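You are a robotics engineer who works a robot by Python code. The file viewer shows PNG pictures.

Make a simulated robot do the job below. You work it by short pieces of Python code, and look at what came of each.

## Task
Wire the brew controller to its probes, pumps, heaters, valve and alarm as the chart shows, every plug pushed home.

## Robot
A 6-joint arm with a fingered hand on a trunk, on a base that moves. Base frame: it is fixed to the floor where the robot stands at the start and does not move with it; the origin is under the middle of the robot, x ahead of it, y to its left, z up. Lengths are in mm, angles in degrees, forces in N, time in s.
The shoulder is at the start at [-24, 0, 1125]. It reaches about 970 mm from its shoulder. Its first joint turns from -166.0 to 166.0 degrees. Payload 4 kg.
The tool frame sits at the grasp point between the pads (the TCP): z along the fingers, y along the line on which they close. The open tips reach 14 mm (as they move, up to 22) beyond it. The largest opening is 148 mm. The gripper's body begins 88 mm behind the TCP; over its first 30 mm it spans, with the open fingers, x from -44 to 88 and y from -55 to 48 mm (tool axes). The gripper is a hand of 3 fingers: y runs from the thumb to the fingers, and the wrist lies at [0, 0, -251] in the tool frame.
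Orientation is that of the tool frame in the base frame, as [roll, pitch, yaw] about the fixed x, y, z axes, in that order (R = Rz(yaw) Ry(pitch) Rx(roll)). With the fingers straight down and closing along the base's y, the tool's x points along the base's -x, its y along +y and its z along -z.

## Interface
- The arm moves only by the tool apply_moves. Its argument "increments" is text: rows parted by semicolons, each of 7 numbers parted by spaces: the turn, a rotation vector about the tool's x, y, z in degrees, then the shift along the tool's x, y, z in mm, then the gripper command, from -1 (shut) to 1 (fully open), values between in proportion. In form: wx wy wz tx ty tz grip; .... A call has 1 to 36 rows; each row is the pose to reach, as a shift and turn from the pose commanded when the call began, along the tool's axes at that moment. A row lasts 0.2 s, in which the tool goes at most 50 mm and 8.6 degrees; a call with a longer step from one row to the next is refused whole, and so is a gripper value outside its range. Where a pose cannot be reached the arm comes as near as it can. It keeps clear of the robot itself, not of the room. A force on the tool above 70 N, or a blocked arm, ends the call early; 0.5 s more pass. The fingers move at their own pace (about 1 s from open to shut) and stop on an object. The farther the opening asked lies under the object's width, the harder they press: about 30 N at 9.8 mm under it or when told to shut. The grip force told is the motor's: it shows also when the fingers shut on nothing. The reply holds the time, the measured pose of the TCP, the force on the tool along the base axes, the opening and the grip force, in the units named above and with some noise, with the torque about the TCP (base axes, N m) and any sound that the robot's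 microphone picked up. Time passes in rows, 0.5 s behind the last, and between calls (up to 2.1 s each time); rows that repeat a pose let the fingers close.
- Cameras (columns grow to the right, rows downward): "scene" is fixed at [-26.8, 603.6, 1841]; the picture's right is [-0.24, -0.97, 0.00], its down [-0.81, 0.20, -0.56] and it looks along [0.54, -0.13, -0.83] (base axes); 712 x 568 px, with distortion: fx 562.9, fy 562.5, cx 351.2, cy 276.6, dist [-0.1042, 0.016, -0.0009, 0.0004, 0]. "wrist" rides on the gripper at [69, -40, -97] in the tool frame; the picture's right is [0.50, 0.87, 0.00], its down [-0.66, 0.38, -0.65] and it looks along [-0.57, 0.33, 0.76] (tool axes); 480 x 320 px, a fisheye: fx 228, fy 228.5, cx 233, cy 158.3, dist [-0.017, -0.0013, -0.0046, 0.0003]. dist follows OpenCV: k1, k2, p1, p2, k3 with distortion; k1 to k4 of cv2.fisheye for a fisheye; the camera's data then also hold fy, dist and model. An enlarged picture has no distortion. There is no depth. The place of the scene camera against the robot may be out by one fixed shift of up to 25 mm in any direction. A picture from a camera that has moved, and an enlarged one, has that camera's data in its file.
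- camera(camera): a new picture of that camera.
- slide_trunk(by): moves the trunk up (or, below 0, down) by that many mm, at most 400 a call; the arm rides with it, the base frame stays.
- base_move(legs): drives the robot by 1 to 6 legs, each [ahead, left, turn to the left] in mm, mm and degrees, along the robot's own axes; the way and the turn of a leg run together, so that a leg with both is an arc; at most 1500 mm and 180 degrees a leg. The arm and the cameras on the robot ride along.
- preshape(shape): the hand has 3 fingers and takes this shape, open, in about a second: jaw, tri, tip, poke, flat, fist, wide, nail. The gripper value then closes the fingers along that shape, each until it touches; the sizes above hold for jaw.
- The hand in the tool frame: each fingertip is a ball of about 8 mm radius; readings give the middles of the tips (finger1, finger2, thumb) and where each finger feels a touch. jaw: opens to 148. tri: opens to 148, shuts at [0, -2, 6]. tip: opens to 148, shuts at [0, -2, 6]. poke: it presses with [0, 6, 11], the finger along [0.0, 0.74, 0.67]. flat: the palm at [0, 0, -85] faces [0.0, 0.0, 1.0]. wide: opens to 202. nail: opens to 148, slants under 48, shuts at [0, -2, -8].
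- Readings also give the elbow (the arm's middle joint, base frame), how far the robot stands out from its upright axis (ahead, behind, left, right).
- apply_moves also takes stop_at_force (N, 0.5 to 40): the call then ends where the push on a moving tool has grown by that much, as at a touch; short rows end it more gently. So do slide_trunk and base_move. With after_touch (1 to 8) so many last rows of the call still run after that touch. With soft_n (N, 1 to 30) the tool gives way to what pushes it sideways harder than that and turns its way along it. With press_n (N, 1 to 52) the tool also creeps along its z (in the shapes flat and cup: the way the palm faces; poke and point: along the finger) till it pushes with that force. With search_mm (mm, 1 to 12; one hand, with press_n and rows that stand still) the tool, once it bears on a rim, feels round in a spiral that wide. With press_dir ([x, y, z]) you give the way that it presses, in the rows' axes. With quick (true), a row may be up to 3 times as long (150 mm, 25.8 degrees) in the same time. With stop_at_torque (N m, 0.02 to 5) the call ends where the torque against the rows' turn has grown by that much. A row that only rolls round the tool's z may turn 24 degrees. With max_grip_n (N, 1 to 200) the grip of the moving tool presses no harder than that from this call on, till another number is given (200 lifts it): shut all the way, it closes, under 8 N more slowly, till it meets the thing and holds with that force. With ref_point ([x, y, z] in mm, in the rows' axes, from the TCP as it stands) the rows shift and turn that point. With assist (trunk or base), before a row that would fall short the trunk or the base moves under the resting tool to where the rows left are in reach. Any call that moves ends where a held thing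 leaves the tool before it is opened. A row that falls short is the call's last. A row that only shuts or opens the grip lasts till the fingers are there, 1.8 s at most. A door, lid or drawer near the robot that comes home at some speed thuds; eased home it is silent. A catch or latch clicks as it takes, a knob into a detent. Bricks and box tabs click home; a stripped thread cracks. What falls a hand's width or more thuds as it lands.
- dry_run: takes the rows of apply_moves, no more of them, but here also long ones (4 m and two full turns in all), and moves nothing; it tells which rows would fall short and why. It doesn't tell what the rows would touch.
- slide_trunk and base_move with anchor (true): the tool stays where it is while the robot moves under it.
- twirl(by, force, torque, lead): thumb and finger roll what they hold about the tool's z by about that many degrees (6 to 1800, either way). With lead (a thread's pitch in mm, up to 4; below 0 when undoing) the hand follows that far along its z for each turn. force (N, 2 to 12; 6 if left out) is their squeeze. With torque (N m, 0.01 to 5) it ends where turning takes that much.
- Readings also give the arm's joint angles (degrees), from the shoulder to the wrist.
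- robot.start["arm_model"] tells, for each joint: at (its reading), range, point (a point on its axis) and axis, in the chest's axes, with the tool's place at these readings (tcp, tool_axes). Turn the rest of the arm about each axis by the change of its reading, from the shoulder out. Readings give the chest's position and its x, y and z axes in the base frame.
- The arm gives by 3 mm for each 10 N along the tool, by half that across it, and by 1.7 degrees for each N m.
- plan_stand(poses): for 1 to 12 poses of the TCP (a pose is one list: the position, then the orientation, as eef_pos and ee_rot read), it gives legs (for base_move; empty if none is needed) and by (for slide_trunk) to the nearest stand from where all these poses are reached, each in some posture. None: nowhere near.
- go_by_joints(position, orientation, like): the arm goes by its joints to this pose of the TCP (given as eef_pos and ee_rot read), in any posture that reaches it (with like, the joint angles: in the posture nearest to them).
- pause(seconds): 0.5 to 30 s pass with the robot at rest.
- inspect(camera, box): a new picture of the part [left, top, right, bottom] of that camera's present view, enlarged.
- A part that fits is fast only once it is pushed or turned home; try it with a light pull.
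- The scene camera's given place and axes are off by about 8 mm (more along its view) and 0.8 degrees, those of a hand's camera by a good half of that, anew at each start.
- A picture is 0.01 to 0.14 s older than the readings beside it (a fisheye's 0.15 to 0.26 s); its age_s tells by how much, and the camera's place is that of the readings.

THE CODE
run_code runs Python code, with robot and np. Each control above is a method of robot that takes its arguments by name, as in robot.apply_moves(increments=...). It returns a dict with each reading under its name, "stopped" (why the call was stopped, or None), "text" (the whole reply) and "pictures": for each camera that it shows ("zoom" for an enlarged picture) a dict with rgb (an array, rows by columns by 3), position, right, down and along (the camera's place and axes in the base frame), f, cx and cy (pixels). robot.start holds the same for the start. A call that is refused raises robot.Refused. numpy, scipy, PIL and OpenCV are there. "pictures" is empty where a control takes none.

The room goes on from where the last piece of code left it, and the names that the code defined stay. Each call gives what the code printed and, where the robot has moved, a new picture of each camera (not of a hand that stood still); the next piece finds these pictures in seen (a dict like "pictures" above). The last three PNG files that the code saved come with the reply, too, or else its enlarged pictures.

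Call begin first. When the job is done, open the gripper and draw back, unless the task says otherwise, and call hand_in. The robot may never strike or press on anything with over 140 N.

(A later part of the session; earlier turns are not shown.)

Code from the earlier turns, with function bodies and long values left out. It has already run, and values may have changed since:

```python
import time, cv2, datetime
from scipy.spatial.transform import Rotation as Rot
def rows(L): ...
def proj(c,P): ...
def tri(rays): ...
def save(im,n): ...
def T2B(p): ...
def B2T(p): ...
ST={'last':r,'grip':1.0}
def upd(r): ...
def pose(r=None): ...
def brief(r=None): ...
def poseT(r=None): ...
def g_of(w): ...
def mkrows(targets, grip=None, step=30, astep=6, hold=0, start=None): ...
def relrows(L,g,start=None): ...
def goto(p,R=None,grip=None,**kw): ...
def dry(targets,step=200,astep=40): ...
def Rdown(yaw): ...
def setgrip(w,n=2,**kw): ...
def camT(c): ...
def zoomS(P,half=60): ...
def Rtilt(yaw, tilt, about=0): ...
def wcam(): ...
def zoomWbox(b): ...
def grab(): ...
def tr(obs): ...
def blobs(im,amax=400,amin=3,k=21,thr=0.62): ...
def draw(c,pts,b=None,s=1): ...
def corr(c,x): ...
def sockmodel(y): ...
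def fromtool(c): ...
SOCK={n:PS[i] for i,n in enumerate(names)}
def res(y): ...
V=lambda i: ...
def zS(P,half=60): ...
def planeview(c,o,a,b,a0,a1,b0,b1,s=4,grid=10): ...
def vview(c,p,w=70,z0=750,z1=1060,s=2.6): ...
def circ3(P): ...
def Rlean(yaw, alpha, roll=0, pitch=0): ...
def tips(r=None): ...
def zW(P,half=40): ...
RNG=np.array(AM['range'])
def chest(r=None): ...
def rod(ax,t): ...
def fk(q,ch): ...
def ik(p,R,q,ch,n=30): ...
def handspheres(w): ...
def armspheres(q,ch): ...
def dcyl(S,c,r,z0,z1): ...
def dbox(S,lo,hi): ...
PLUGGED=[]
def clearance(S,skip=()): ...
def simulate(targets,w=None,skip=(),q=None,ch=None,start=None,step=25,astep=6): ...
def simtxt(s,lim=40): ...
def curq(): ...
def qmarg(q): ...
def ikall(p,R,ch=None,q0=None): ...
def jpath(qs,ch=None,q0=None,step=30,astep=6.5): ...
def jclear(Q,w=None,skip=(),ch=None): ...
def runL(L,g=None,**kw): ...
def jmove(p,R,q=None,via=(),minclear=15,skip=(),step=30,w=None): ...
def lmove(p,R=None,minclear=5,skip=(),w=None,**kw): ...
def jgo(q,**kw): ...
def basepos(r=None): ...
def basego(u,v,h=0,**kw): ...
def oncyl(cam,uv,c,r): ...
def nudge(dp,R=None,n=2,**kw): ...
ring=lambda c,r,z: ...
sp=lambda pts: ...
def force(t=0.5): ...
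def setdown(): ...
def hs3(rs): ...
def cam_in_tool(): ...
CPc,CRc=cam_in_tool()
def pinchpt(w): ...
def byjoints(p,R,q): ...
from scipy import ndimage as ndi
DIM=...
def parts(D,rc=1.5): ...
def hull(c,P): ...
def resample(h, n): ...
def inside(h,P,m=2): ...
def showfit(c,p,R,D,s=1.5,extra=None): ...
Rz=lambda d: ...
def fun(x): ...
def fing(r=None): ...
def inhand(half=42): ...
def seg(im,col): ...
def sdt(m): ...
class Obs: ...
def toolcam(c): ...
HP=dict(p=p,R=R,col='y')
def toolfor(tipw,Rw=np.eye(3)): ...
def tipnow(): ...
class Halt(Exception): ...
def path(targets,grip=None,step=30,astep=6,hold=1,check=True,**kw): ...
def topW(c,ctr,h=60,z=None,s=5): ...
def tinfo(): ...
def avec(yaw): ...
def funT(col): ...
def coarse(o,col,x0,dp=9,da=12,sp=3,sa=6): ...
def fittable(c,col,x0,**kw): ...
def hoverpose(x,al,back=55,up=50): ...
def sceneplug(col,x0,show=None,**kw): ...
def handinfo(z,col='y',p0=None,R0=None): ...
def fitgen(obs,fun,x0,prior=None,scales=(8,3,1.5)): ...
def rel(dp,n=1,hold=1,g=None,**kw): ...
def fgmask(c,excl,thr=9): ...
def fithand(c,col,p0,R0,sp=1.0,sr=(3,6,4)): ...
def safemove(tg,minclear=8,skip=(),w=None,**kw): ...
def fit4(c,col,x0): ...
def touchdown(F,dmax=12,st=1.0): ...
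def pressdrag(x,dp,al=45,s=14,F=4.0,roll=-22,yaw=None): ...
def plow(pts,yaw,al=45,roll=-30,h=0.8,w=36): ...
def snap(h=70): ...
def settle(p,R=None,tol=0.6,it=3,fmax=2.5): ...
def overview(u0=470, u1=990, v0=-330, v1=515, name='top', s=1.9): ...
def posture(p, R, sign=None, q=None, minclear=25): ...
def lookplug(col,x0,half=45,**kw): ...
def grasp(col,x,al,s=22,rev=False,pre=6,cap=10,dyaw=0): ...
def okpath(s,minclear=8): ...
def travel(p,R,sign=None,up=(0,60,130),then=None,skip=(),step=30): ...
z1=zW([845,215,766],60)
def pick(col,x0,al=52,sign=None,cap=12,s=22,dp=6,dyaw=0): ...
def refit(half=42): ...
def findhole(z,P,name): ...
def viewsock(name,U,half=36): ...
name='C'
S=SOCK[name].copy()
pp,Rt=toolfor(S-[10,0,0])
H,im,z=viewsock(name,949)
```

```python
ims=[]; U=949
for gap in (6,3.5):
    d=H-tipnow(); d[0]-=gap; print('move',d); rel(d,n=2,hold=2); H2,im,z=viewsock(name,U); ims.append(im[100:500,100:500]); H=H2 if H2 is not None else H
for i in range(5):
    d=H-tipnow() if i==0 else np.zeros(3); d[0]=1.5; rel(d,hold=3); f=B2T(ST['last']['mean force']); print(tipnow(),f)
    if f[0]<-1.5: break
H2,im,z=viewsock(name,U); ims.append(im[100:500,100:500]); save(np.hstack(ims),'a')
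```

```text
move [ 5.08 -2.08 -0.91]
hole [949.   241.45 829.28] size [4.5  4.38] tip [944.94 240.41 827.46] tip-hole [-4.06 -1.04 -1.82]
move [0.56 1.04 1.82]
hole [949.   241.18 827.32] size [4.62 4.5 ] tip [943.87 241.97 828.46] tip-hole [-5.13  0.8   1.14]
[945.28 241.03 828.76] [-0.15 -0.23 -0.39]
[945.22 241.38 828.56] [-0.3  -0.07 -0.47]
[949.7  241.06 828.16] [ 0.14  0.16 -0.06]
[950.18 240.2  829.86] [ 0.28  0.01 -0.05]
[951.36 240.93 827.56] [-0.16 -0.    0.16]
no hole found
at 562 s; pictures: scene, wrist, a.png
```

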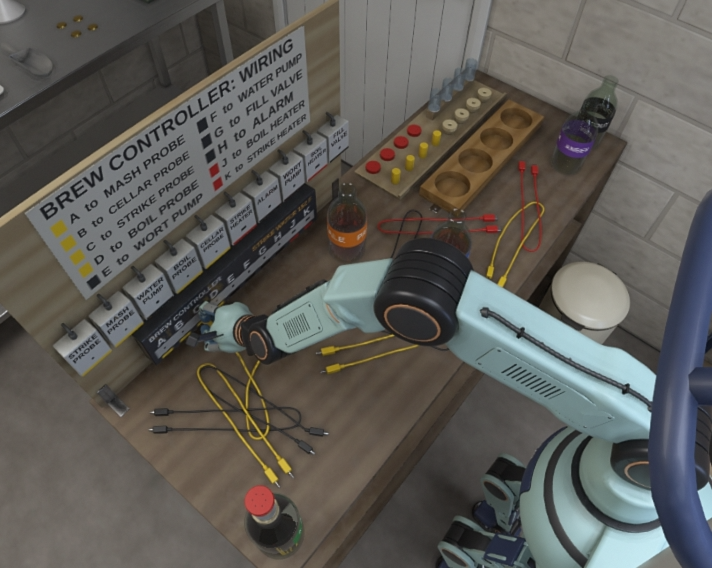

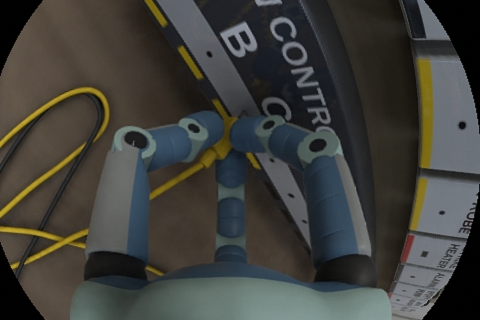

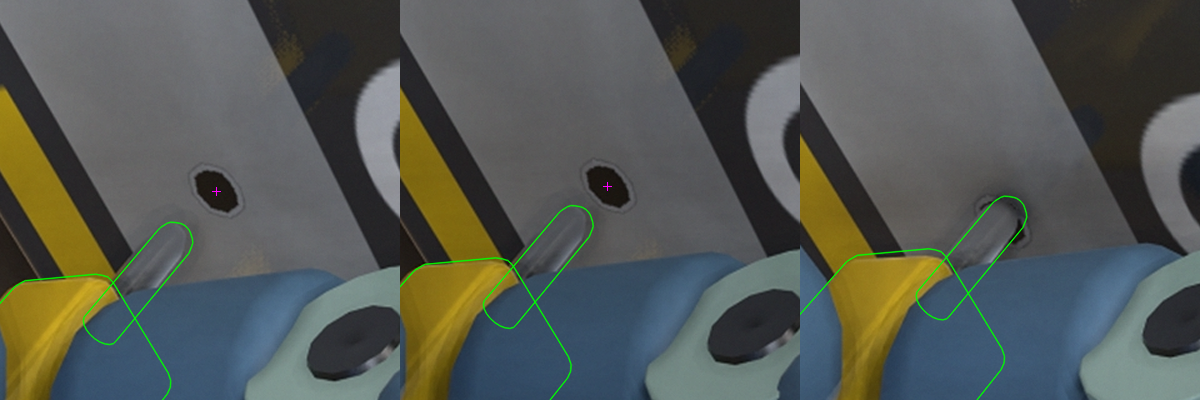

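```python
ims=[]; tot=0
for i in range(10):
    r=rel([2,0,0],hold=3); tot+=2; f=B2T(r['mean force']); snd=[l for l in r['text'].split('\n') if 'sound' in l.lower() or 'click' in l.lower() or 'heard' in l.lower()]
    print(tot,tipnow(),f,r['grip_force'],[t is not None for t in r.get('touch') or []],snd)
    if f[0]<-7: break
H2,im,z=viewsock(name,U); save(im,'a'); print(r.keys())
```

```text
2 [952.76 240.56 828.36] [-0.26  0.09 -0.58] 5.7 [False, True, True] []
4 [954.76 240.05 828.66] [-2.02 -0.11 -0.14] 5.1 [False, True, True] []
6 [955.   239.78 830.43] [-4.42 -0.23 -0.12] 11.9 [True, True, True] []
8 [957.22 240.47 829.41] [-7.19 -0.27  1.1 ] 12.1 [True, True, True] []
no hole found
dict_keys(['stopped', 'text', 't', 'eef_pos', 'ee_rot', 'ft_force', 'mean force', 'torque', 'grip_width', 'grip_force', 'shape', 'fingertips', 'touch', 'joint angles', 'elbow', "joints allow a turn about the tool's z of", 'trunk travel left (down, up)', 'robot x, y, heading', 'stands out', 'chest position', 'chest axes', 'pictures'])
at 567 s; pictures: scene, wrist, a.png
```

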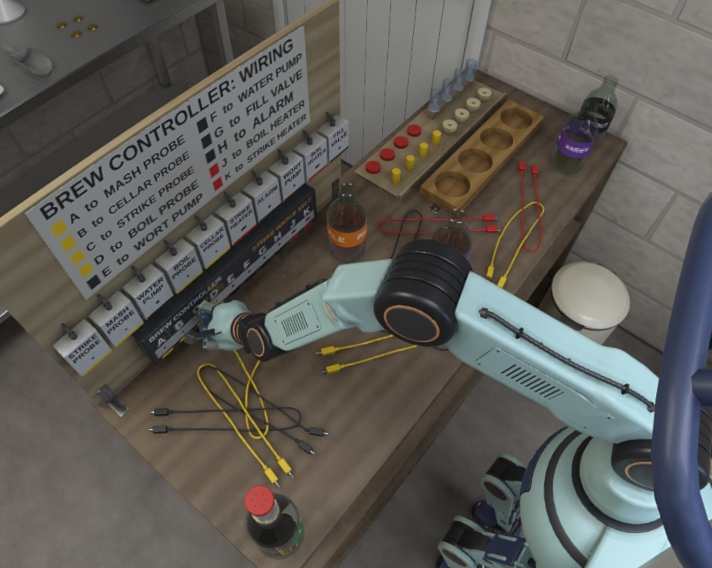

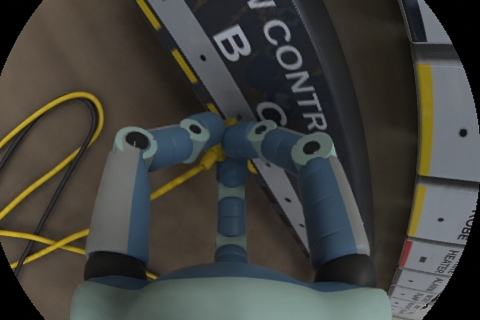

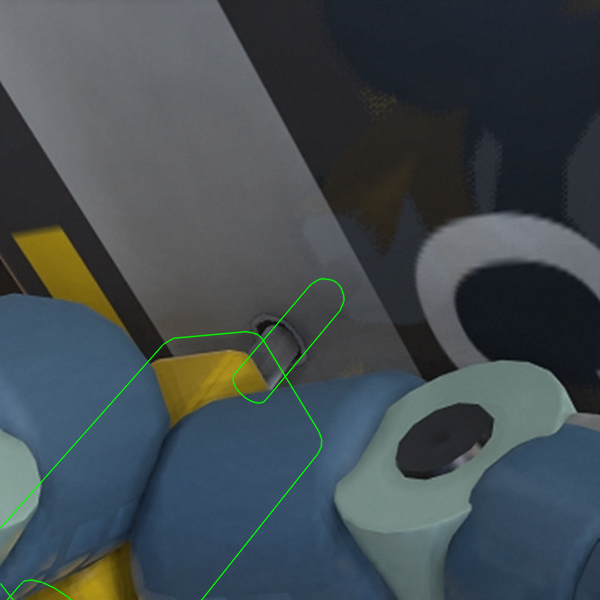

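```python
ims=[]
for i in range(7):
    r=rel([2,0,0],hold=3); tot+=2; f=B2T(r['mean force']); snd=[k for k in r if k not in ('stopped','text','t','eef_pos','ee_rot','ft_force','mean force','torque','grip_width','grip_force','shape','fingertips','touch','joint angles','elbow',"joints allow a turn about the tool's z of",'trunk travel left (down, up)','robot x, y, heading','stands out','chest position','chest axes','pictures')]
    print(tot,tipnow(),f,r['grip_force'],[t is not None for t in r.get('touch') or []],[(k,r[k]) for k in snd])
    if i%2==0 or f[0]<-15: ims.append(cv2.resize(inhand(45)['rgb'],(400,400)))
    if f[0]<-15: break
save(np.clip(np.hstack(ims)*1.4,0,255).astype(np.uint8),'a')
```

```text
10 [958.28 240.11 829.61] [-8.31 -0.48  0.3 ] 11.6 [True, True, True] []
12 [959.1  239.74 828.51] [-9.25 -0.34 -0.36] 12.0 [True, True, True] []
14 [960.57 240.36 827.87] [-11.99  -0.26   0.07] 11.9 [True, True, True] []
16 [960.06 240.92 829.14] [-13.32  -0.13   0.27] 11.8 [True, True, True] []
18 [963.76 241.05 826.83] [-14.36   0.05   0.35] 12.2 [True, True, True] []
20 [964.27 241.56 828.34] [-14.36  -0.4   -0.76] 12.2 [True, True, True] []
22 [969.   239.86 827.95] [-12.91   0.41  -1.13] 11.9 [True, True, True] []
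at 574 s; pictures: scene, wrist, a.png
```

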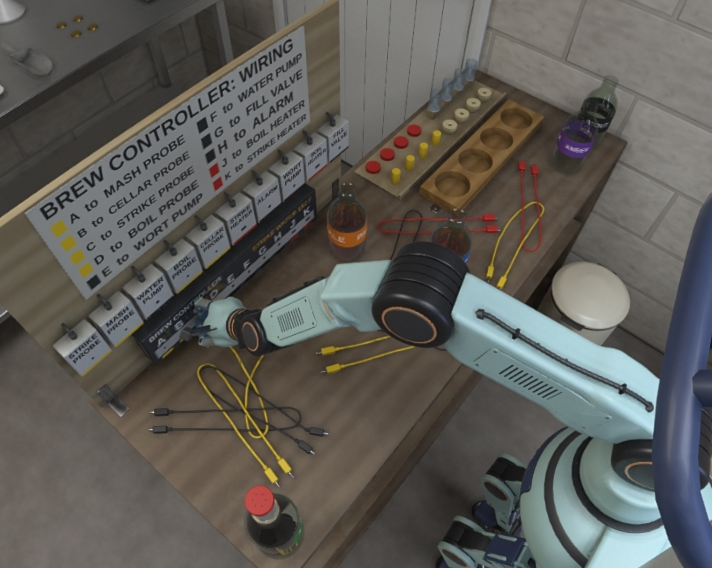

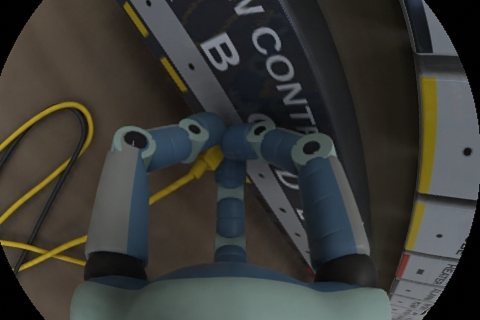

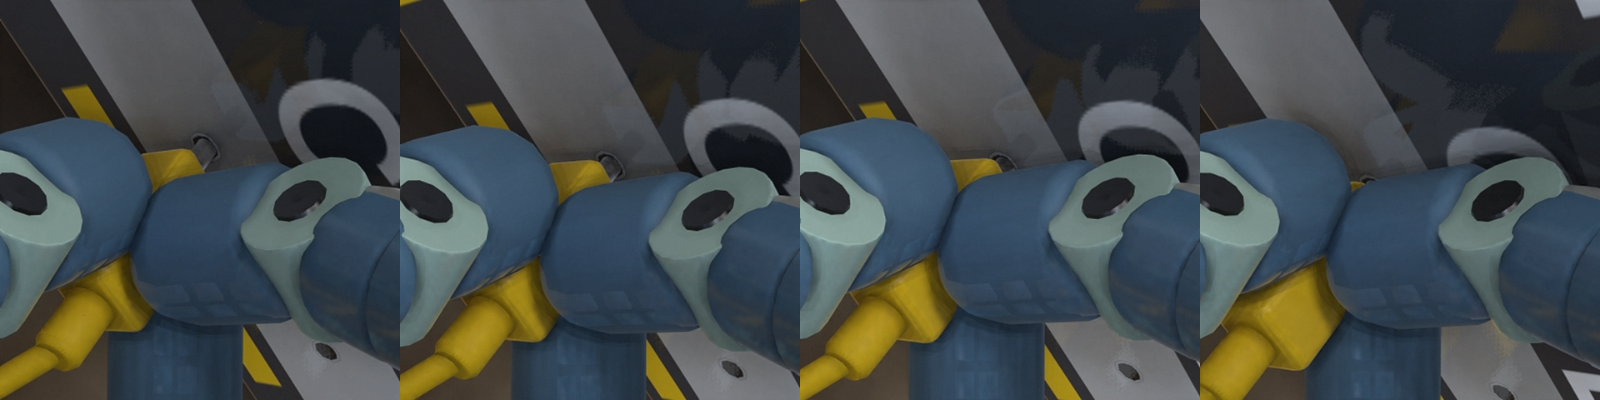

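```python
rel([-3.5,0,0],hold=2); tinfo()
rel([-2,0,0],g=g_of(18),hold=2); tinfo()
rel([-6,0,0],n=2,g=g_of(24),hold=2); tinfo()
rel([-30,0,6],n=4,hold=2); force(); tinfo()
def seatfit(name,col,z,U=949):
    # plug in its socket: depth, small tilt and roll
    S=SOCK[name].copy(); S[0]=U; o=Obs(z,col)
    f=lambda x:(S+x[:3],Rot.from_euler('ZYX',x[3:],degrees=True).as_matrix(),DIM[col])
    return f,fitgen([o],f,[-3,0,0,0,0,0],prior=lambda x:np.r_[x[1:3]/1.5,x[3:]/[3,3,8]],scales=(15,6,3,1.5))
z1=zW(S-[15,0,0],40); zs=zS(S-[15,0,0],30)
save(np.hstack([cv2.resize(z1['rgb'],(571,571)),zs['rgb']]),'a')
```

```text
z 841.9 F [-6.41  0.51 -1.13] tipz [842.9 833.9 834.1] r [ 0.7 14.1 12.4] w 14.8 gf 12.2 [(0, [2.4, 1.2, -5.7], np.float64(837.2)), (1, [1.5, 4.7, 0.4], np.float64(834.3)), (2, [-1.0, -4.4, -0.2], np.float64(833.8))]
   z 842.2 F [-0.74  0.28 -0.17] tipz [843.5 832.8 833.2] r [ 2.  15.7 15.5] w 17.4 gf 0.1 [(1, [-1.2, 7.1, -0.3], np.float64(832.5)), (2, [0.4, -7.2, -0.7], np.float64(832.5))]
   z 841.6 F [-0.31 -0.08 -0.21] tipz [853.1 830.2 830.8] r [18.5 19.3 18.9] w 23.8 gf 0.1 [(0, [8.1, -3.9, 0.9], np.float64(853.9))]
   z 849.0 F [ 0.44 -0.51  0.18] tipz [862.5 837.6 838.2] r [21.4 19.3 18.9] w 24.1 gf 0.0 []
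at 580 s; pictures: scene, wrist, a.png
```

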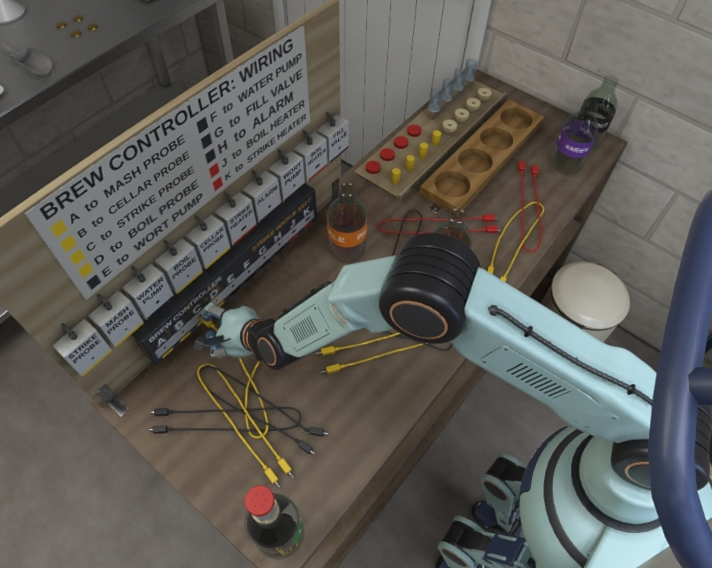

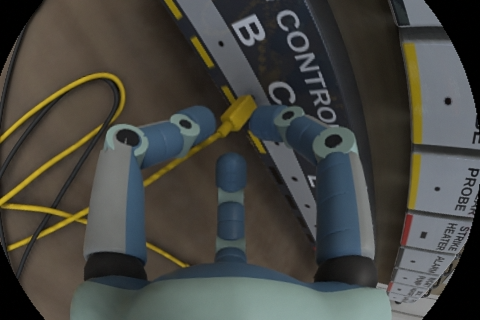

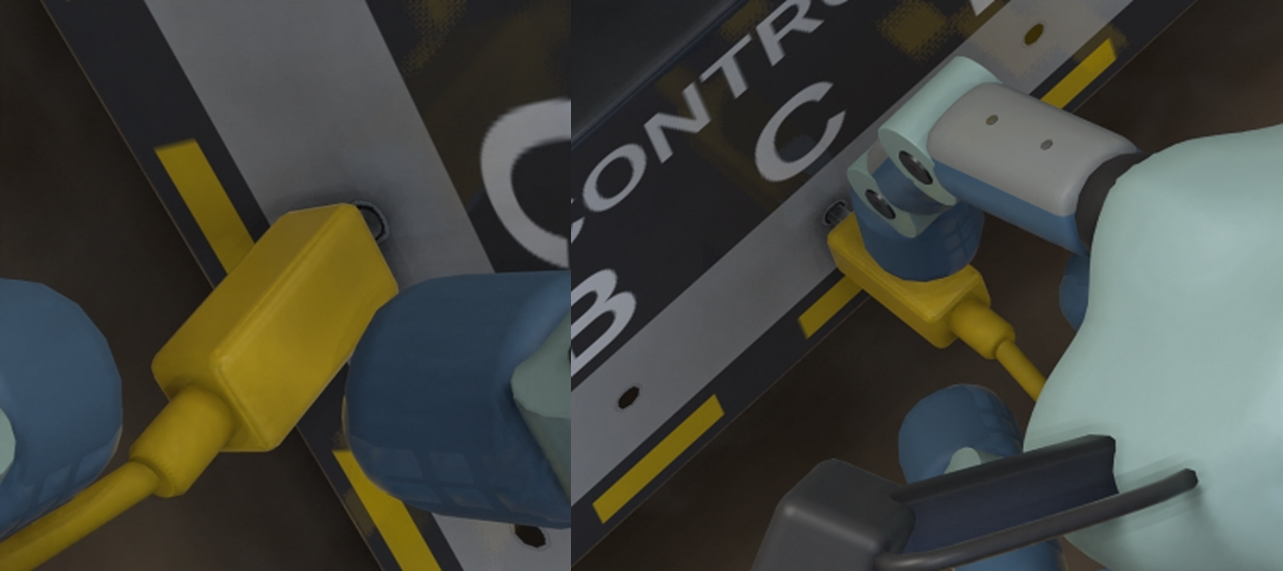

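```python
def retool(z):
    p,R=poseT(); z['position']=p+R@CPc; z['right'],z['down'],z['along']=(R@CRc).T; return z
f,(xs,med,fr,n)=seatfit('C','y',zs); print('scene',xs,med,fr,n)
z1=retool(z1); f,(xw_,med,fr,n)=seatfit('C','y',z1); print('wrist',xw_,med,fr,n); pf,Rf,_=f(xw_)
im=showfit(z1,pf,Rf,DIM['y'],s=1)
def sounds(r): return [(k,r[k]) for k in r if k not in ('stopped','text','t','eef_pos','ee_rot','ft_force','mean force','torque','grip_width','grip_force','shape','fingertips','touch','joint angles','elbow',"joints allow a turn about the tool's z of",'trunk travel left (down, up)','robot x, y, heading','stands out','chest position','chest axes','pictures')]
Rg=Rlean(0,58); pin=pf+Rf@[-22,0,1.0]; pg=pin-Rg@pinchpt(13)
print(simtxt(simulate([(pg,Rg)],w=24)))
path([(pg-[12,0,0],Rg),(pg,Rg)],step=6); force(); tinfo()
setgrip(16,3,max_grip_n=30); tinfo(); setgrip(0,4); tinfo(); ims=[im,inhand(45)['rgb']]
save(np.hstack(ims),'a')
```

```text
scene [-6.59 -0.27 -0.93 -1.27  6.06  2.12] 0.2557826 0.92 75
wrist [-2.85 -2.97 -2.55  0.72 -0.47  1.05] 0.58167356 0.9150943396226415 106
q [-17.  59.   0.  82.  33. -30.  38.] err 0.0 jump 3 marg 59 clear {'ctrl': 2}
   z 835.5 F [-0.1   0.09 -0.17] tipz [850.6 824.3 824.3] r [21.4 19.3 18.9] w 24.1 gf 0.1 []
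   z 835.6 F [0.05 1.29 0.25] tipz [842.3 829.5 827.6] r [ 7.8 12.4 15.1] w 20.6 gf 13.1 [(0, [4.7, -3.2, -6.9], np.float64(835.3)), (1, [-0.3, 5.7, 0.0], np.float64(829.5)), (2, [0.8, -7.1, -1.3], np.float64(826.3))]
   z 836.7 F [0.71 2.35 1.12] tipz [842.5 830.7 828.8] r [ 7.  11.4 13.9] w 20.1 gf 30.1 [(0, [6.3, 0.3, -7.6], np.float64(834.9)), (1, [-0.4, 4.6, 0.3], np.float64(831.0)), (2, [-0.1, -4.3, 0.1], np.float64(828.8))]
at 584 s; pictures: scene, wrist, a.png
```

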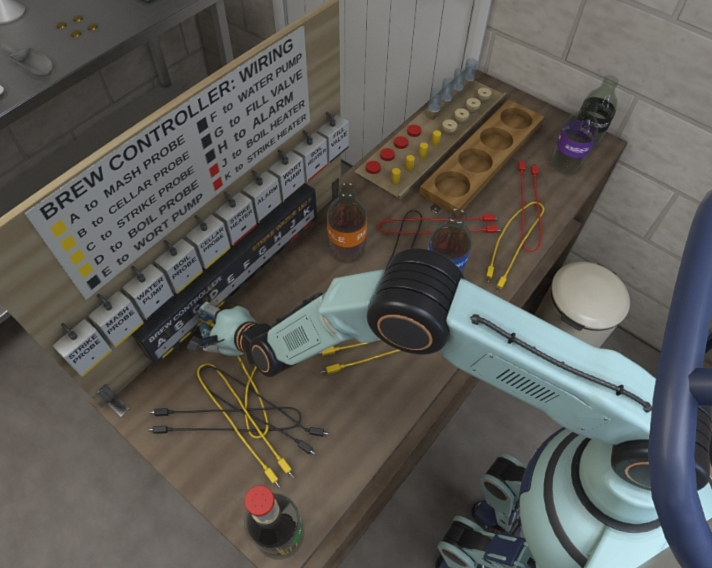

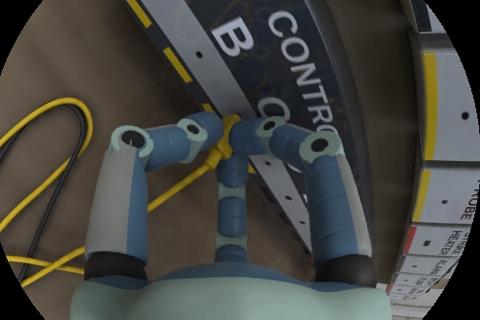

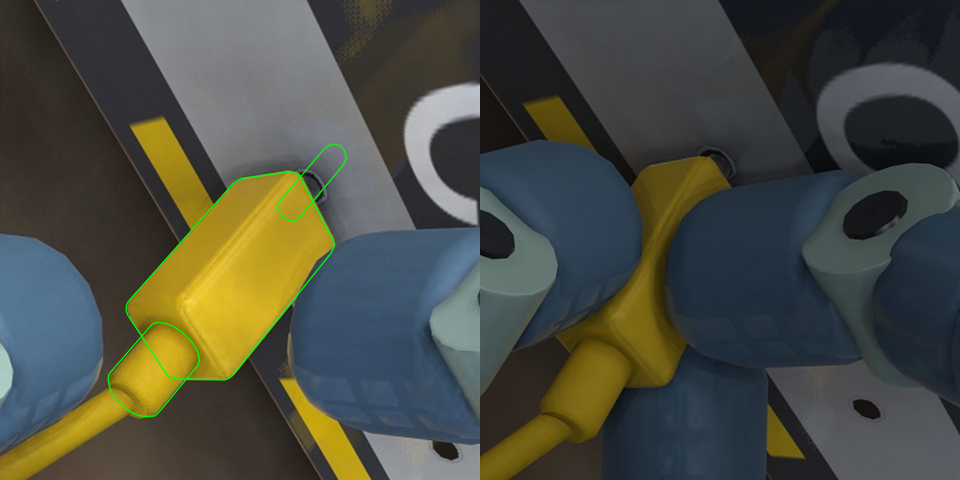

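```python
ims=[]; tot=0; p00=poseT()[0]
for i in range(12):
    r=rel([1.5,0,0],hold=3); tot+=1.5; f=B2T(r['mean force'])
    print(tot,poseT()[0]-p00,f,r['grip_force'],sounds(r))
    if i%3==2 or f[0]<-28: ims.append(cv2.resize(inhand(45)['rgb'],(400,400)))
    if f[0]<-28: break
save(np.clip(np.hstack(ims)*1.4,0,255).astype(np.uint8),'a'); tinfo()
```

```text
1.5 [ 0.22 -0.04  0.  ] [-0.74  1.87  2.57] 29.6 []
3.0 [ 0.52 -0.14  0.2 ] [-3.94  1.79  3.14] 30.0 []
4.5 [0.43 1.56 0.  ] [-7.01  1.58  3.24] 30.1 []
6.0 [0.77 1.68 0.2 ] [-10.02   1.     2.95] 30.4 []
7.5 [1.13 1.65 0.3 ] [-12.52   0.77   3.43] 30.3 []
9.0 [ 1.82 -0.25  1.1 ] [-13.03   0.98   3.47] 29.2 []
10.5 [ 2.34 -0.39  1.2 ] [-15.23   0.7    3.9 ] 30.3 []
12.0 [3.96 0.76 0.9 ] [-16.46  -0.25   4.21] 30.2 []
13.5 [ 5.42 -0.47 -0.3 ] [-13.72   0.48   3.94] 30.0 []
15.0 [7.22 0.42 0.2 ] [-15.87   0.61   3.57] 30.0 [('heard', 'snap')]
16.5 [9.59 1.38 1.5 ] [-15.22   2.09   3.18] 29.4 []
18.0 [9.7  0.54 2.3 ] [-16.72   2.51   5.31] 29.8 []
   z 839.0 F [-16.72   2.51   5.31] tipz [842.7 834.3 830.4] r [ 3.1 10.4 14.8] w 22.1 gf 29.8 [(0, [4.2, -0.7, -7.0], np.float64(835.7)), (1, [1.0, 4.5, -1.2], np.float64(833.1)), (2, [-0.9, -4.1, 1.6], np.float64(832.0))]
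at 597 s; pictures: scene, wrist, a.png
```

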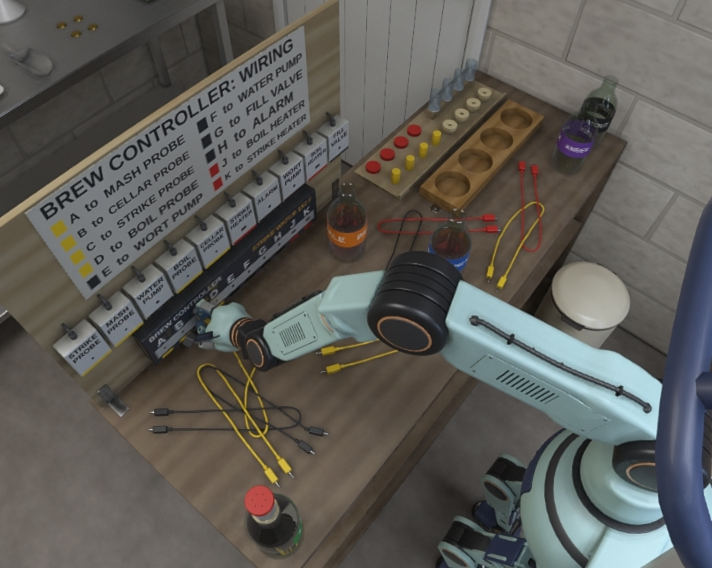

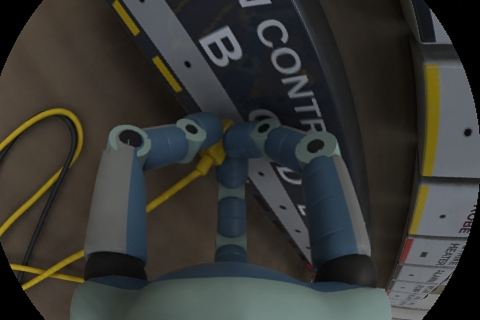

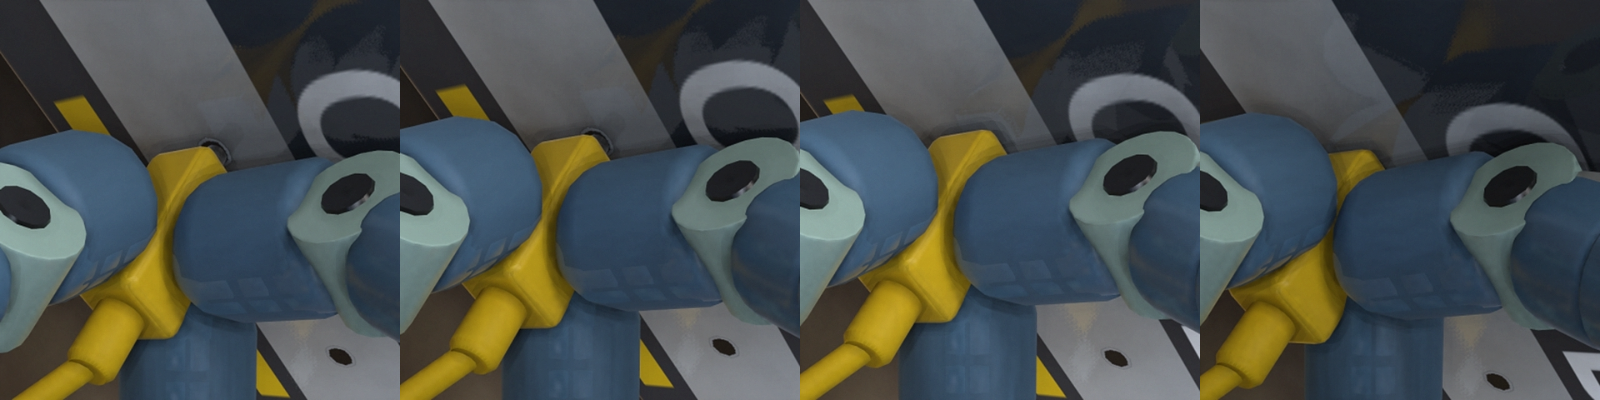

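```python
def release():
    f=force(); rel([max(-5,min(0,f[0]*0.22)),0,0],hold=1)
    W=DIM[HP['col']]['W']; dw=(W-13)/0.866
    rel([-2,0,0],g=g_of(19+dw),hold=2); rel([-7,0,0],n=2,g=g_of(25+dw),hold=2)
    rel([-30,0,10],n=4,hold=1); rel([-20,0,35],n=3,hold=1)
release(); force(); tinfo()
zs=zS(S-[15,0,0],30); f,(xs,med,fr,n)=seatfit('C','y',zs); print('scene',xs,med,fr,n)
z1=zW(S-[15,0,0],35); save(np.hstack([cv2.resize(z1['rgb'],(571,571)),showfit(zs,*f(xs),s=1)]),'a')
```

```text
z 880.8 F [0.29 0.05 0.1 ] tipz [895.  869.1 869.8] r [20.1 20.4 20.2] w 25.1 gf 0.0 []
scene [-1.18 -0.17 -1.   -0.24  4.62 -2.98] 0.68167496 0.8 115
at 603 s; pictures: scene, wrist, a.png
```

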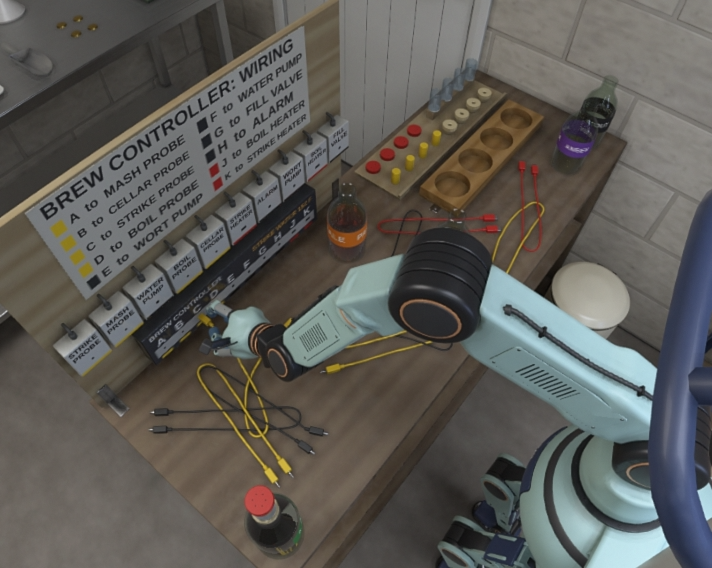

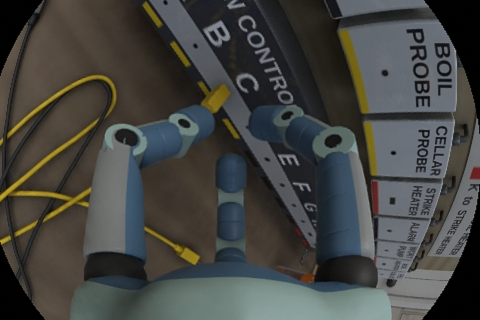

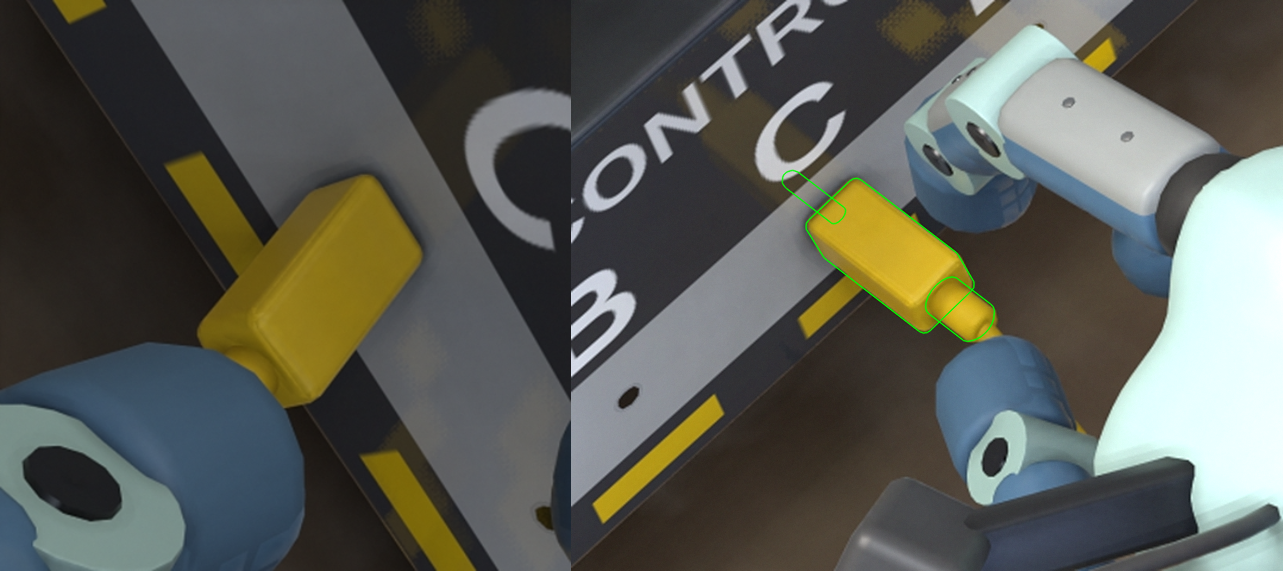

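```python
PLUGGED.append('C')
def lat(f,k=0.15,db=0.6): return np.array([0]+[k*v if abs(v)>db else 0 for v in f[1:]])
def align(name,Rw=np.eye(3),gaps=(10,5.5,3.5)):
    U=ST.get('U',949.); ims=[]; ST['off']=ST.get('off',np.zeros(3))
    H,im,z=viewsock(name,U)
    if H is None: save(im,'a'); raise Halt('no hole')
    for gap in gaps[1:]:
        d=H-tipnow(); d[0]-=gap
        if gap<5: d[1:]*=0.7; d[0]=gaps[1]-gap
        rel(d,n=2,hold=2); H2,im,z=viewsock(name,U)
        if H2 is None: H=None; break
        H=H2
    ST['H']=H; return im
def feel(dmax=13,Fstop=4.0,st=1.5):
    # forward until the socket resists; returns commanded travel and force
    tot=0; f0=force()
    while tot<dmax:
        r=rel([st,0,0],hold=3); tot+=st; f=B2T(r['mean force'])-f0
        print('   feel',tot,round(tipnow()[0]-ST.get('U',949),1),f.round(1),sounds(r))
        if f[0]<-Fstop: break
    return tot,f
def regrip(back=2.5,down=3.5):
    dw=(DIM[HP['col']]['W']-13)/0.866
    f=force(); rel([max(-4,min(0,f[0]*0.22)),0,0],hold=1)
    setgrip(22+dw,3); rel([-back,0,-down],n=2,hold=1)
    setgrip(16+dw,3,max_grip_n=30); setgrip(0,4); tinfo()
def push(dmax=20,Fmax=27,extra=1.5):
    tot=0; f=force(); snap_=False; left=None; log=[]
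    while tot<dmax:
        st=3 if f[0]>-6 else 1.5
        r=rel(np.array([st,0,0])+lat(f),hold=3); tot+=st; f=B2T(r['mean force']); log.append((tot,round(f[0],1),round(f[1],1),round(f[2],1),r.get('heard','')))
        if 'snap' in str(r.get('heard','')) or 'click' in str(r.get('heard','')): snap_=True; left=extra
        elif left is not None: left-=st
        if f[0]<-Fmax or (left is not None and left<=0): break
    print('   push',' | '.join('%g: %g %g %g %s'%l for l in log)); return snap_
p,R=poseT(); safemove([(np.array([780,p[1],1000]),R)])
basego(190,220); brief()
x2=np.array([606,351,173.])
for al in (44,52):
    ph,pg,Rg=hoverpose(x2,al)
    for s in ikall(ph,Rg): print(al,s.round(0),simtxt(simulate([(pg,Rg)],w=26,q=s,start=(ph,Rg))))
for n in ('A','B','MASH PROBE','STRIKE PROBE'):
    print(n,[s.round(0).tolist() for s in ikall(SOCK[n]+[-33,0,13],Rlean(0,52))])
```

```text
base [187.72 224.48  -0.1 ] None
t 607.0 T-pos [ 781.49  401.38 1001.2 ] F [ 0.16 -0.12 -0.3 ] w 25.1 gf 0.0 stop None J [-23.5, 26.4, 0.0, 117.4, 40.7, -34.1, 35.1]
44 [  -8.   73.    0.   39.   10.  103. -107.] q [  -9.   68.    0.   60.   10.   87. -108.] err 0.1 jump 8 marg 18 clear {'table': 1}
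A [[-11.0, 54.0, 0.0, 86.0, 27.0, -22.0, 41.0], [-11.0, 54.0, 0.0, 86.0, -153.0, 22.0, -139.0]]
B [[-6.0, 54.0, 0.0, 88.0, 15.0, -22.0, 49.0]]
MASH PROBE [[-16.0, 40.0, 0.0, 87.0, 66.0, -15.0, 3.0]]
STRIKE PROBE [[-22.0, 44.0, 0.0, 81.0, 85.0, -19.0, -12.0], [-22.0, 44.0, 0.0, 81.0, -95.0, 19.0, 167.0]]
at 607 s; pictures: scene, wrist
```

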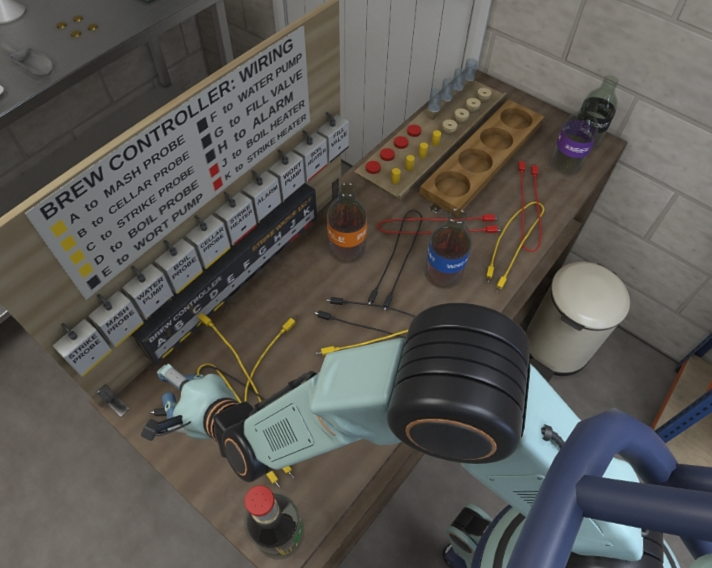

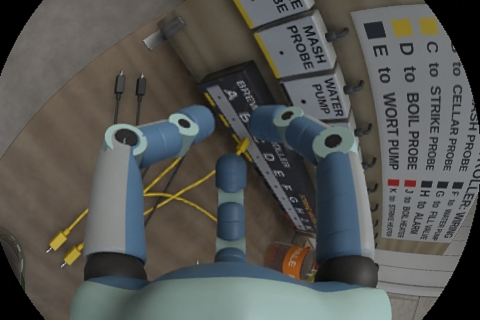

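```python
def basego(u,v,h=0,minclear=40,**kw):
    b=basepos(); d0=np.array([u-b[0],v-b[1]])
    if not kw.get('anchor'):
        ch=chest(); c=min(min(jclear([curq()],ch=(ch[0]+np.r_[d0*s,0],ch[1])).values()) for s in np.linspace(0,1,12))
        if c<minclear: raise Halt('base move too close %.0f'%c)
    a=np.radians(b[2]); d=np.array([[np.cos(a),np.sin(a)],[-np.sin(a),np.cos(a)]])@d0
    dh=h-b[2] if abs(h-b[2])>1.0 else 0
    r=upd(robot.base_move(legs=[[float(d[0]),float(d[1]),float(dh)]],**kw)); print('base',basepos(),r['stopped']); ST['off']=np.zeros(3); return r
def relrot(dp,Rw,about,n=3,hold=1,g=None,**kw):
    # turn by Rw (table axes) about a tool point, and shift by dp, relative to the commanded pose
    R=poseT()[1]; rv=R.T@Rot.from_matrix(Rw).as_rotvec(); d=R.T@np.array(dp,float); g=ST['grip'] if g is None else g; L=[]
    for i in range(1,n+1):
        Q=Rot.from_rotvec(rv*i/n); L.append(list(np.degrees(rv*i/n))+list(d*i/n+about-Q.apply(about))+[g])
    r=upd(robot.apply_moves(increments=rows(L+[L[-1]]*hold),**kw))
    if r['stopped']: raise Halt(r['stopped'])
    return r
def leannow(): return np.degrees(np.arccos(-poseT()[1][2,2]))
def regrip(back=2.5,down=3.5,al=57):
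    dw=(DIM[HP['col']]['W']-13)/0.866
    f=force(); rel([max(-4,min(0,f[0]*0.22)),0,0],hold=1)
    setgrip(22+dw,3); da=max(0,al-leannow())
    relrot([-back,0,-down],Rot.from_euler('y',-da,degrees=True).as_matrix(),pinchpt(13+dw),n=3)
    setgrip(16+dw,3,max_grip_n=30); setgrip(0,4); tinfo()
def pick(col,x0,al=52,sign=None,cap=12,s=22,dp=6,dyaw=0,back=55,up=50,side=0):
    ph,pg,Rg=hoverpose(np.array(x0,float)+[0,0,dyaw],al,back,up); setgrip(70); travel(ph,Rg,sign=sign,then=[(pg,Rg)])
    x,fr,im=lookplug(col,x0,dp=dp); ST['im_table']=im; ST['x']=x
    if fr<0.7: save(im,'a'); raise Halt('poor fit')
    a=avec(x[2]); grasp(col,x+np.r_[side*np.array([-a[1],a[0]]),0],al,s=s,cap=6,dyaw=dyaw)
    rel([0,0,10],n=3,hold=0); rel([0,0,30],n=4,hold=3,max_grip_n=cap); tinfo()
    Rl=Rlean(dyaw,al); HP.update(col=col,R=Rl.T,p=pinchpt(12+(DIM[col]['W']-13)/0.866)+Rl.T@np.array([s-1.5,-1,-3.7])); HP['p0'],HP['R0']=HP['p'],HP['R']
    return refit()
im=pick('y',x2,al=46,back=35,up=55,side=1.5); brief(); save(np.hstack([ST['im_table'],im]),'a')
```

```text
Traceback (most recent call last):
  File "code86", line 33, in <module>
    im=pick('y',x2,al=46,back=35,up=55,side=1.5); brief(); save(np.hstack([ST['im_table'],im]),'a')
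  File "code86", line 26, in pick
    ph,pg,Rg=hoverpose(np.array(x0,float)+[0,0,dyaw],al,back,up); setgrip(70); travel(ph,Rg,sign=sign,then=[(pg,Rg)])
                                                                               ~~~~~~^^^^^^^^^^^^^^^^^^^^^^^^^^^^^^^^
  File "code75", line 30, in travel
    raise Halt('no way found; sols %s'%[s.round(0) for s in ikall(p,R)])
Halt: no way found; sols [array([  -8.,   70.,    0.,   47.,   10.,  101., -107.])]
at 609 s; pictures: scene, wrist
```

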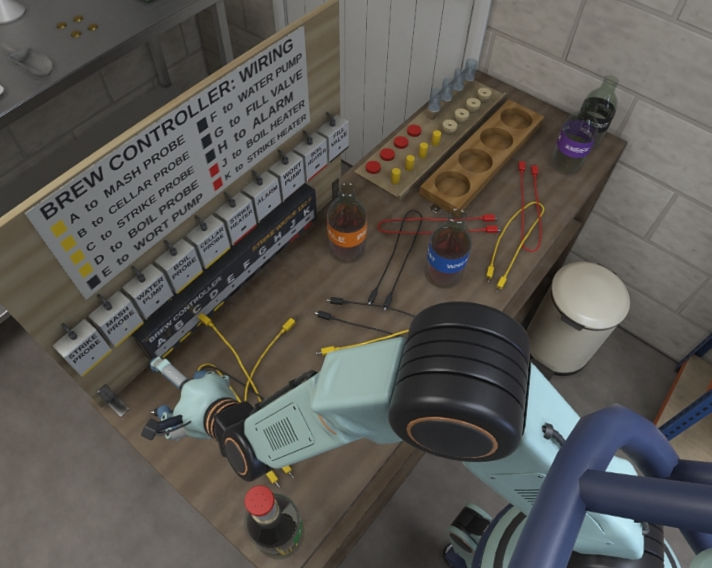

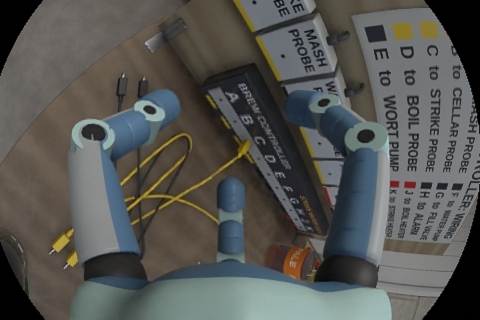

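```python
rng=np.random.default_rng(0)
def crossfix(qs):
    # insert vias so that joint 5 changes sign with joints 4 and 6 at rest
    out=[qs[0]]
    for a_,b_ in zip(qs[:-1],qs[1:]):
        if a_[5]*b_[5]<0:
            s=abs(a_[5])/(abs(a_[5])+abs(b_[5])); s=np.clip(s,0.25,0.75); m=a_+(b_-a_)*s
            for sg in (np.sign(a_[5]),np.sign(b_[5])): q=m.copy(); q[5]=sg*14; out.append(q)
        out.append(b_)
    return out
def jeval(qs,w,skip,ch,need,tether=None):
    Q=jpath(qs[1:],ch=ch,q0=qs[0],step=45,astep=12); H=handspheres(w); c=[]; P=[]
    for q in Q:
        p,R,_=fk(q,ch); S=np.vstack([np.c_[H[:,:3]@R.T+p,H[:,3]],armspheres(q,ch)]); cl=clearance(S,skip)
        cl['body']=(np.linalg.norm(S[:len(H),:2]-ch[0][:2],axis=1)-S[:len(H),3]).min()-250
        c.append(min(cl.values())); P.append(p)
    P=np.array(P); c=np.array(c); d=np.minimum(np.linalg.norm(P-fk(qs[0],ch)[0],axis=1),np.linalg.norm(P-P[-1],axis=1))
    ok=(c>=np.minimum(need,6+d*0.3)).all()
    if tether is not None: ok=ok and np.linalg.norm(P-tether[0],axis=1).max()<tether[1]
    return ok,np.linalg.norm(np.diff(P,axis=0),axis=1).sum()+3*len(Q)+0.5*P[:,2].max()
def jplan(qg,w=None,skip=(),need=30,n=90,tether=None):
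    ch=chest(); q0=curq(); w=ST['last']['grip_width'] if w is None else w; best=None
    for i in range(n):
        if i==0: qs=[q0,qg]
        else:
            k=1 if i<n*0.6 else 2; qs=[q0]
            dz=np.array([rng.normal(0,12),-rng.uniform(0,35),0,rng.normal(5,15),0,0,0])
            for s in ([rng.uniform(.25,.75)] if k==1 else [rng.uniform(0,.3),rng.uniform(.7,1)]):
                q=q0+(qg-q0)*s+dz; 
                if k==1: q[5]+=rng.normal(0,12)
                if abs(q[5])<14: q[5]=14*np.sign(q[5]+1e-6)
                qs.append(np.clip(q,RNG[:,0]+5*(RNG[:,1]>0),RNG[:,1]-5*(RNG[:,1]>0)))
            qs.append(qg)
        qs=crossfix(qs); ok,c=jeval(qs,w,skip,ch,need,tether)
        if ok and (best is None or c<best[0]): best=(c,qs)
        if best is not None and (i==0 or i>25): break
    return None if best is None else best[1]
def jrun(qs,step=30):
    ch=chest(); Q=jpath(qs[1:],step=step); p0,R0=poseT(); f0,G0,_=fk(curq(),ch); dp=p0-f0; dr=Rot.from_matrix(R0@G0.T).as_rotvec(); L=[]
    for i,qq in enumerate(Q):
        a,B,_=fk(qq,ch); L.append((a+dp,Rot.from_rotvec(dr).as_matrix()@B))
    i=0
    while i<len(L):
        j=min(len(L),i+12)
        while j<len(L) and abs(Q[j-1][5])<13 and j<i+20: j+=1
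        r=upd(robot.apply_moves(increments=relrows(L[i:j]+([L[-1]] if j==len(L) else []),ST['grip'])))
        if r['stopped']: raise Halt(r['stopped'])
        if np.abs(curq()-Q[j-1]).max()>25: raise Halt('posture differs %s %s'%(curq(),Q[j-1]))
        i=j
def travel(p,R,sign=None,up=(0,60,130),then=None,skip=(),step=30,tether=None):
    p=np.array(p,float); p0,R0=poseT()
    def thenok(q):
        if then is None: return True
        s2=simulate(then,q=q,start=(p,R),w=25,skip=skip); return s2['err']<3 and s2['marg']>=3 and s2['jump']<22
    for h in up:
        z=max(p0[2],p[2])+h
        tg=[(p,R)] if h==0 else [(np.r_[min(p0[0],870),p0[1],z],R0),(np.r_[min(p[0],850),p[1],z],R),(p,R)]
        s=simulate(tg,skip=skip)
        if okpath(s) and (sign is None or np.sign(s['q'][5])==sign) and thenok(s['q']): return path(tg,step=step)
    for q in [s for s in ikall(p,R) if (sign is None or np.sign(s[5])==sign) and qmarg(s)>5]:
        if not thenok(q): continue
        qs=jplan(q,skip=skip,tether=tether)
        if qs is not None: jrun(qs,step); return path([(p,R)])
    raise Halt('no way found; sols %s'%[s.round(0) for s in ikall(p,R)])
im=pick('y',x2,al=46,back=35,up=55,side=1.5); brief(); save(np.hstack([ST['im_table'],im]),'a')
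```

```text
wrist fit [607.03 353.24 167.54] 0.37 1.0 118
   z 780.8 F [-0.38 -1.74  8.96] tipz [791.2 769.1 769.5] r [19.8 20.2 19.6] w 25.0 gf 0.1 [(2, [-2.4, 1.3, -9.4], np.float64(760.1))]
   z 777.1 F [ 0.57 -1.12  3.46] tipz [781.7 769.3 768.8] r [ 7.6 15.1 13.3] w 15.3 gf 5.2 [(1, [-0.5, -5.2, -0.7], np.float64(768.7)), (2, [-0.8, 5.1, -4.4], np.float64(764.4))]
   z 813.7 F [0.04 0.06 0.06] tipz [818.2 805.  805.8] r [ 8.3 14.6 13.6] w 16.0 gf 5.0 [(1, [-0.7, -5.6, 0.0], np.float64(805.0)), (2, [2.4, 5.5, -1.1], np.float64(804.6))]
hand fit [ 0.5 -1.8  0.  -2.9  0.4  0.3] 0.44 0.98 62 fingers [[-13.3, 1.3, 17.5], [-22.3, -10.0, 3.7], [-20.9, 14.8, 5.7]]
t 637.7 T-pos [624.56 345.99 813.6 ] F [ 0.5  -0.13 -0.29] w 16.0 gf 5.5 stop None J [-7.1, 64.9, 0.0, 62.0, 13.4, 90.1, -105.5]
at 638 s; pictures: scene, wrist, a.png
```

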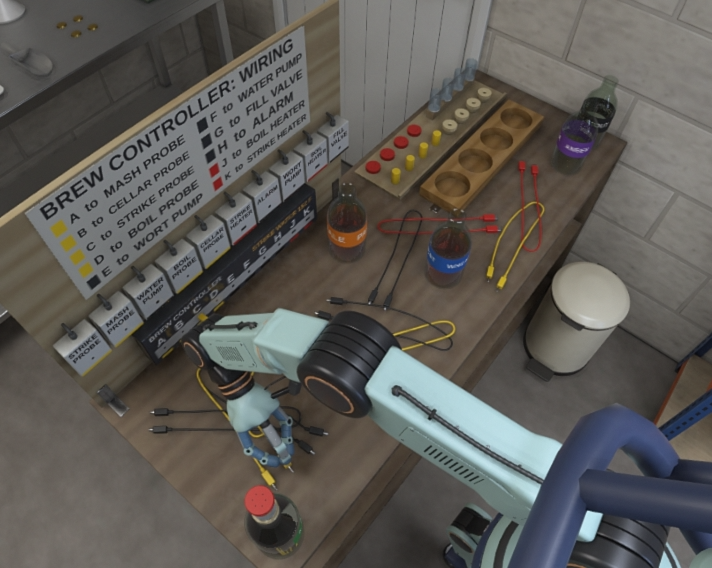

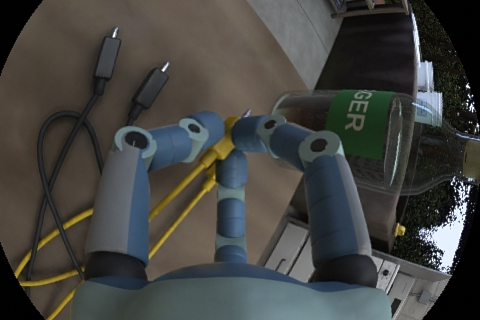

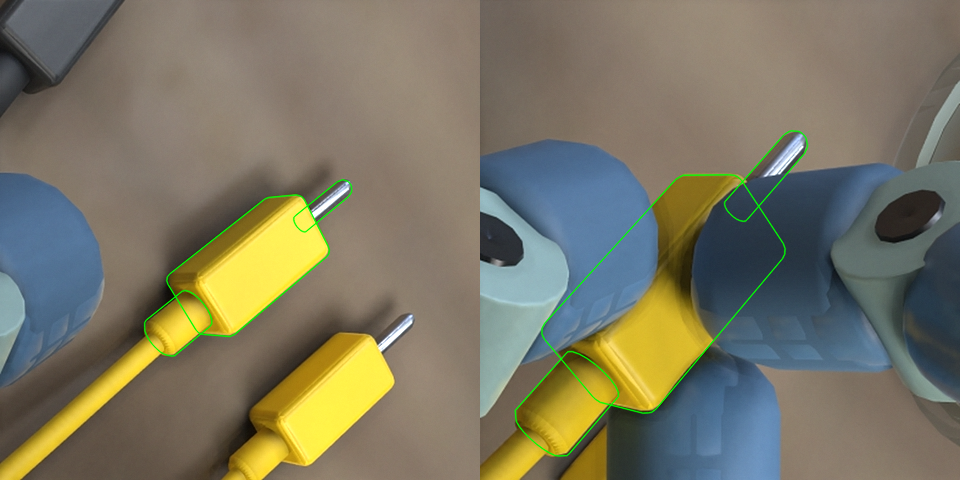

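```python
def bring(name,sign=-1,Rw=np.eye(3),tether=None,standoff=65,dz=0):
    S=SOCK[name]+ST.get('off',0); S[0]=ST.get('U',949.)
    pp,Rt=toolfor(S-[standoff,0,-dz],Rw); pe,_=toolfor(S+[12,0,0],Rw)
    travel(pp,Rt,sign=sign,then=[(pe,Rt)],step=20,tether=tether)
    old=(HP['p'].copy(),HP['R'].copy()); im=refit(); tipd=(HP['p']+HP['R'][:,0]*DIM[HP['col']]['Lp'])-(old[0]+old[1][:,0]*DIM[HP['col']]['Lp']); print('tip moved',tipd)
    return im
def near(name,Rw=np.eye(3)):
    S=SOCK[name]+ST.get('off',0); S[0]=ST.get('U',949.)
    pp,Rt=toolfor(S-[10,0,0],Rw); safemove([(pp-[12,0,0],Rt),(pp,Rt)],step=15,minclear=2); brief()
    return align(name)
im1=bring('A'); im2=near('A'); save(np.hstack([im1,cv2.resize(im2,(480,480))]),'a')
```

```text
Traceback (most recent call last):
  File "code88", line 12, in <module>
    im1=bring('A'); im2=near('A'); save(np.hstack([im1,cv2.resize(im2,(480,480))]),'a')
  File "code88", line 5, in bring
    travel(pp,Rt,sign=sign,then=[(pe,Rt)],step=20,tether=tether)
    ~~~~~~^^^^^^^^^^^^^^^^^^^^^^^^^^^^^^^^^^^^^^^^^^^^^^^^^^^^^^
  File "code87", line 64, in travel
    if qs is not None: jrun(qs,step); return path([(p,R)])
                       ~~~~^^^^^^^^^
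  File "code87", line 47, in jrun
    r=upd(robot.apply_moves(increments=relrows(L[i:j]+([L[-1]] if j==len(L) else []),ST['grip'])))
          ~~~~~~~~~~~~~~~~~^^^^^^^^^^^^^^^^^^^^^^^^^^^^^^^^^^^^^^^^^^^^^^^^^^^^^^^^^^^^^^^^^^^^^^
Refused: row 1 steps farther than a row can; nothing moved
at 644 s; pictures: scene, wrist
```

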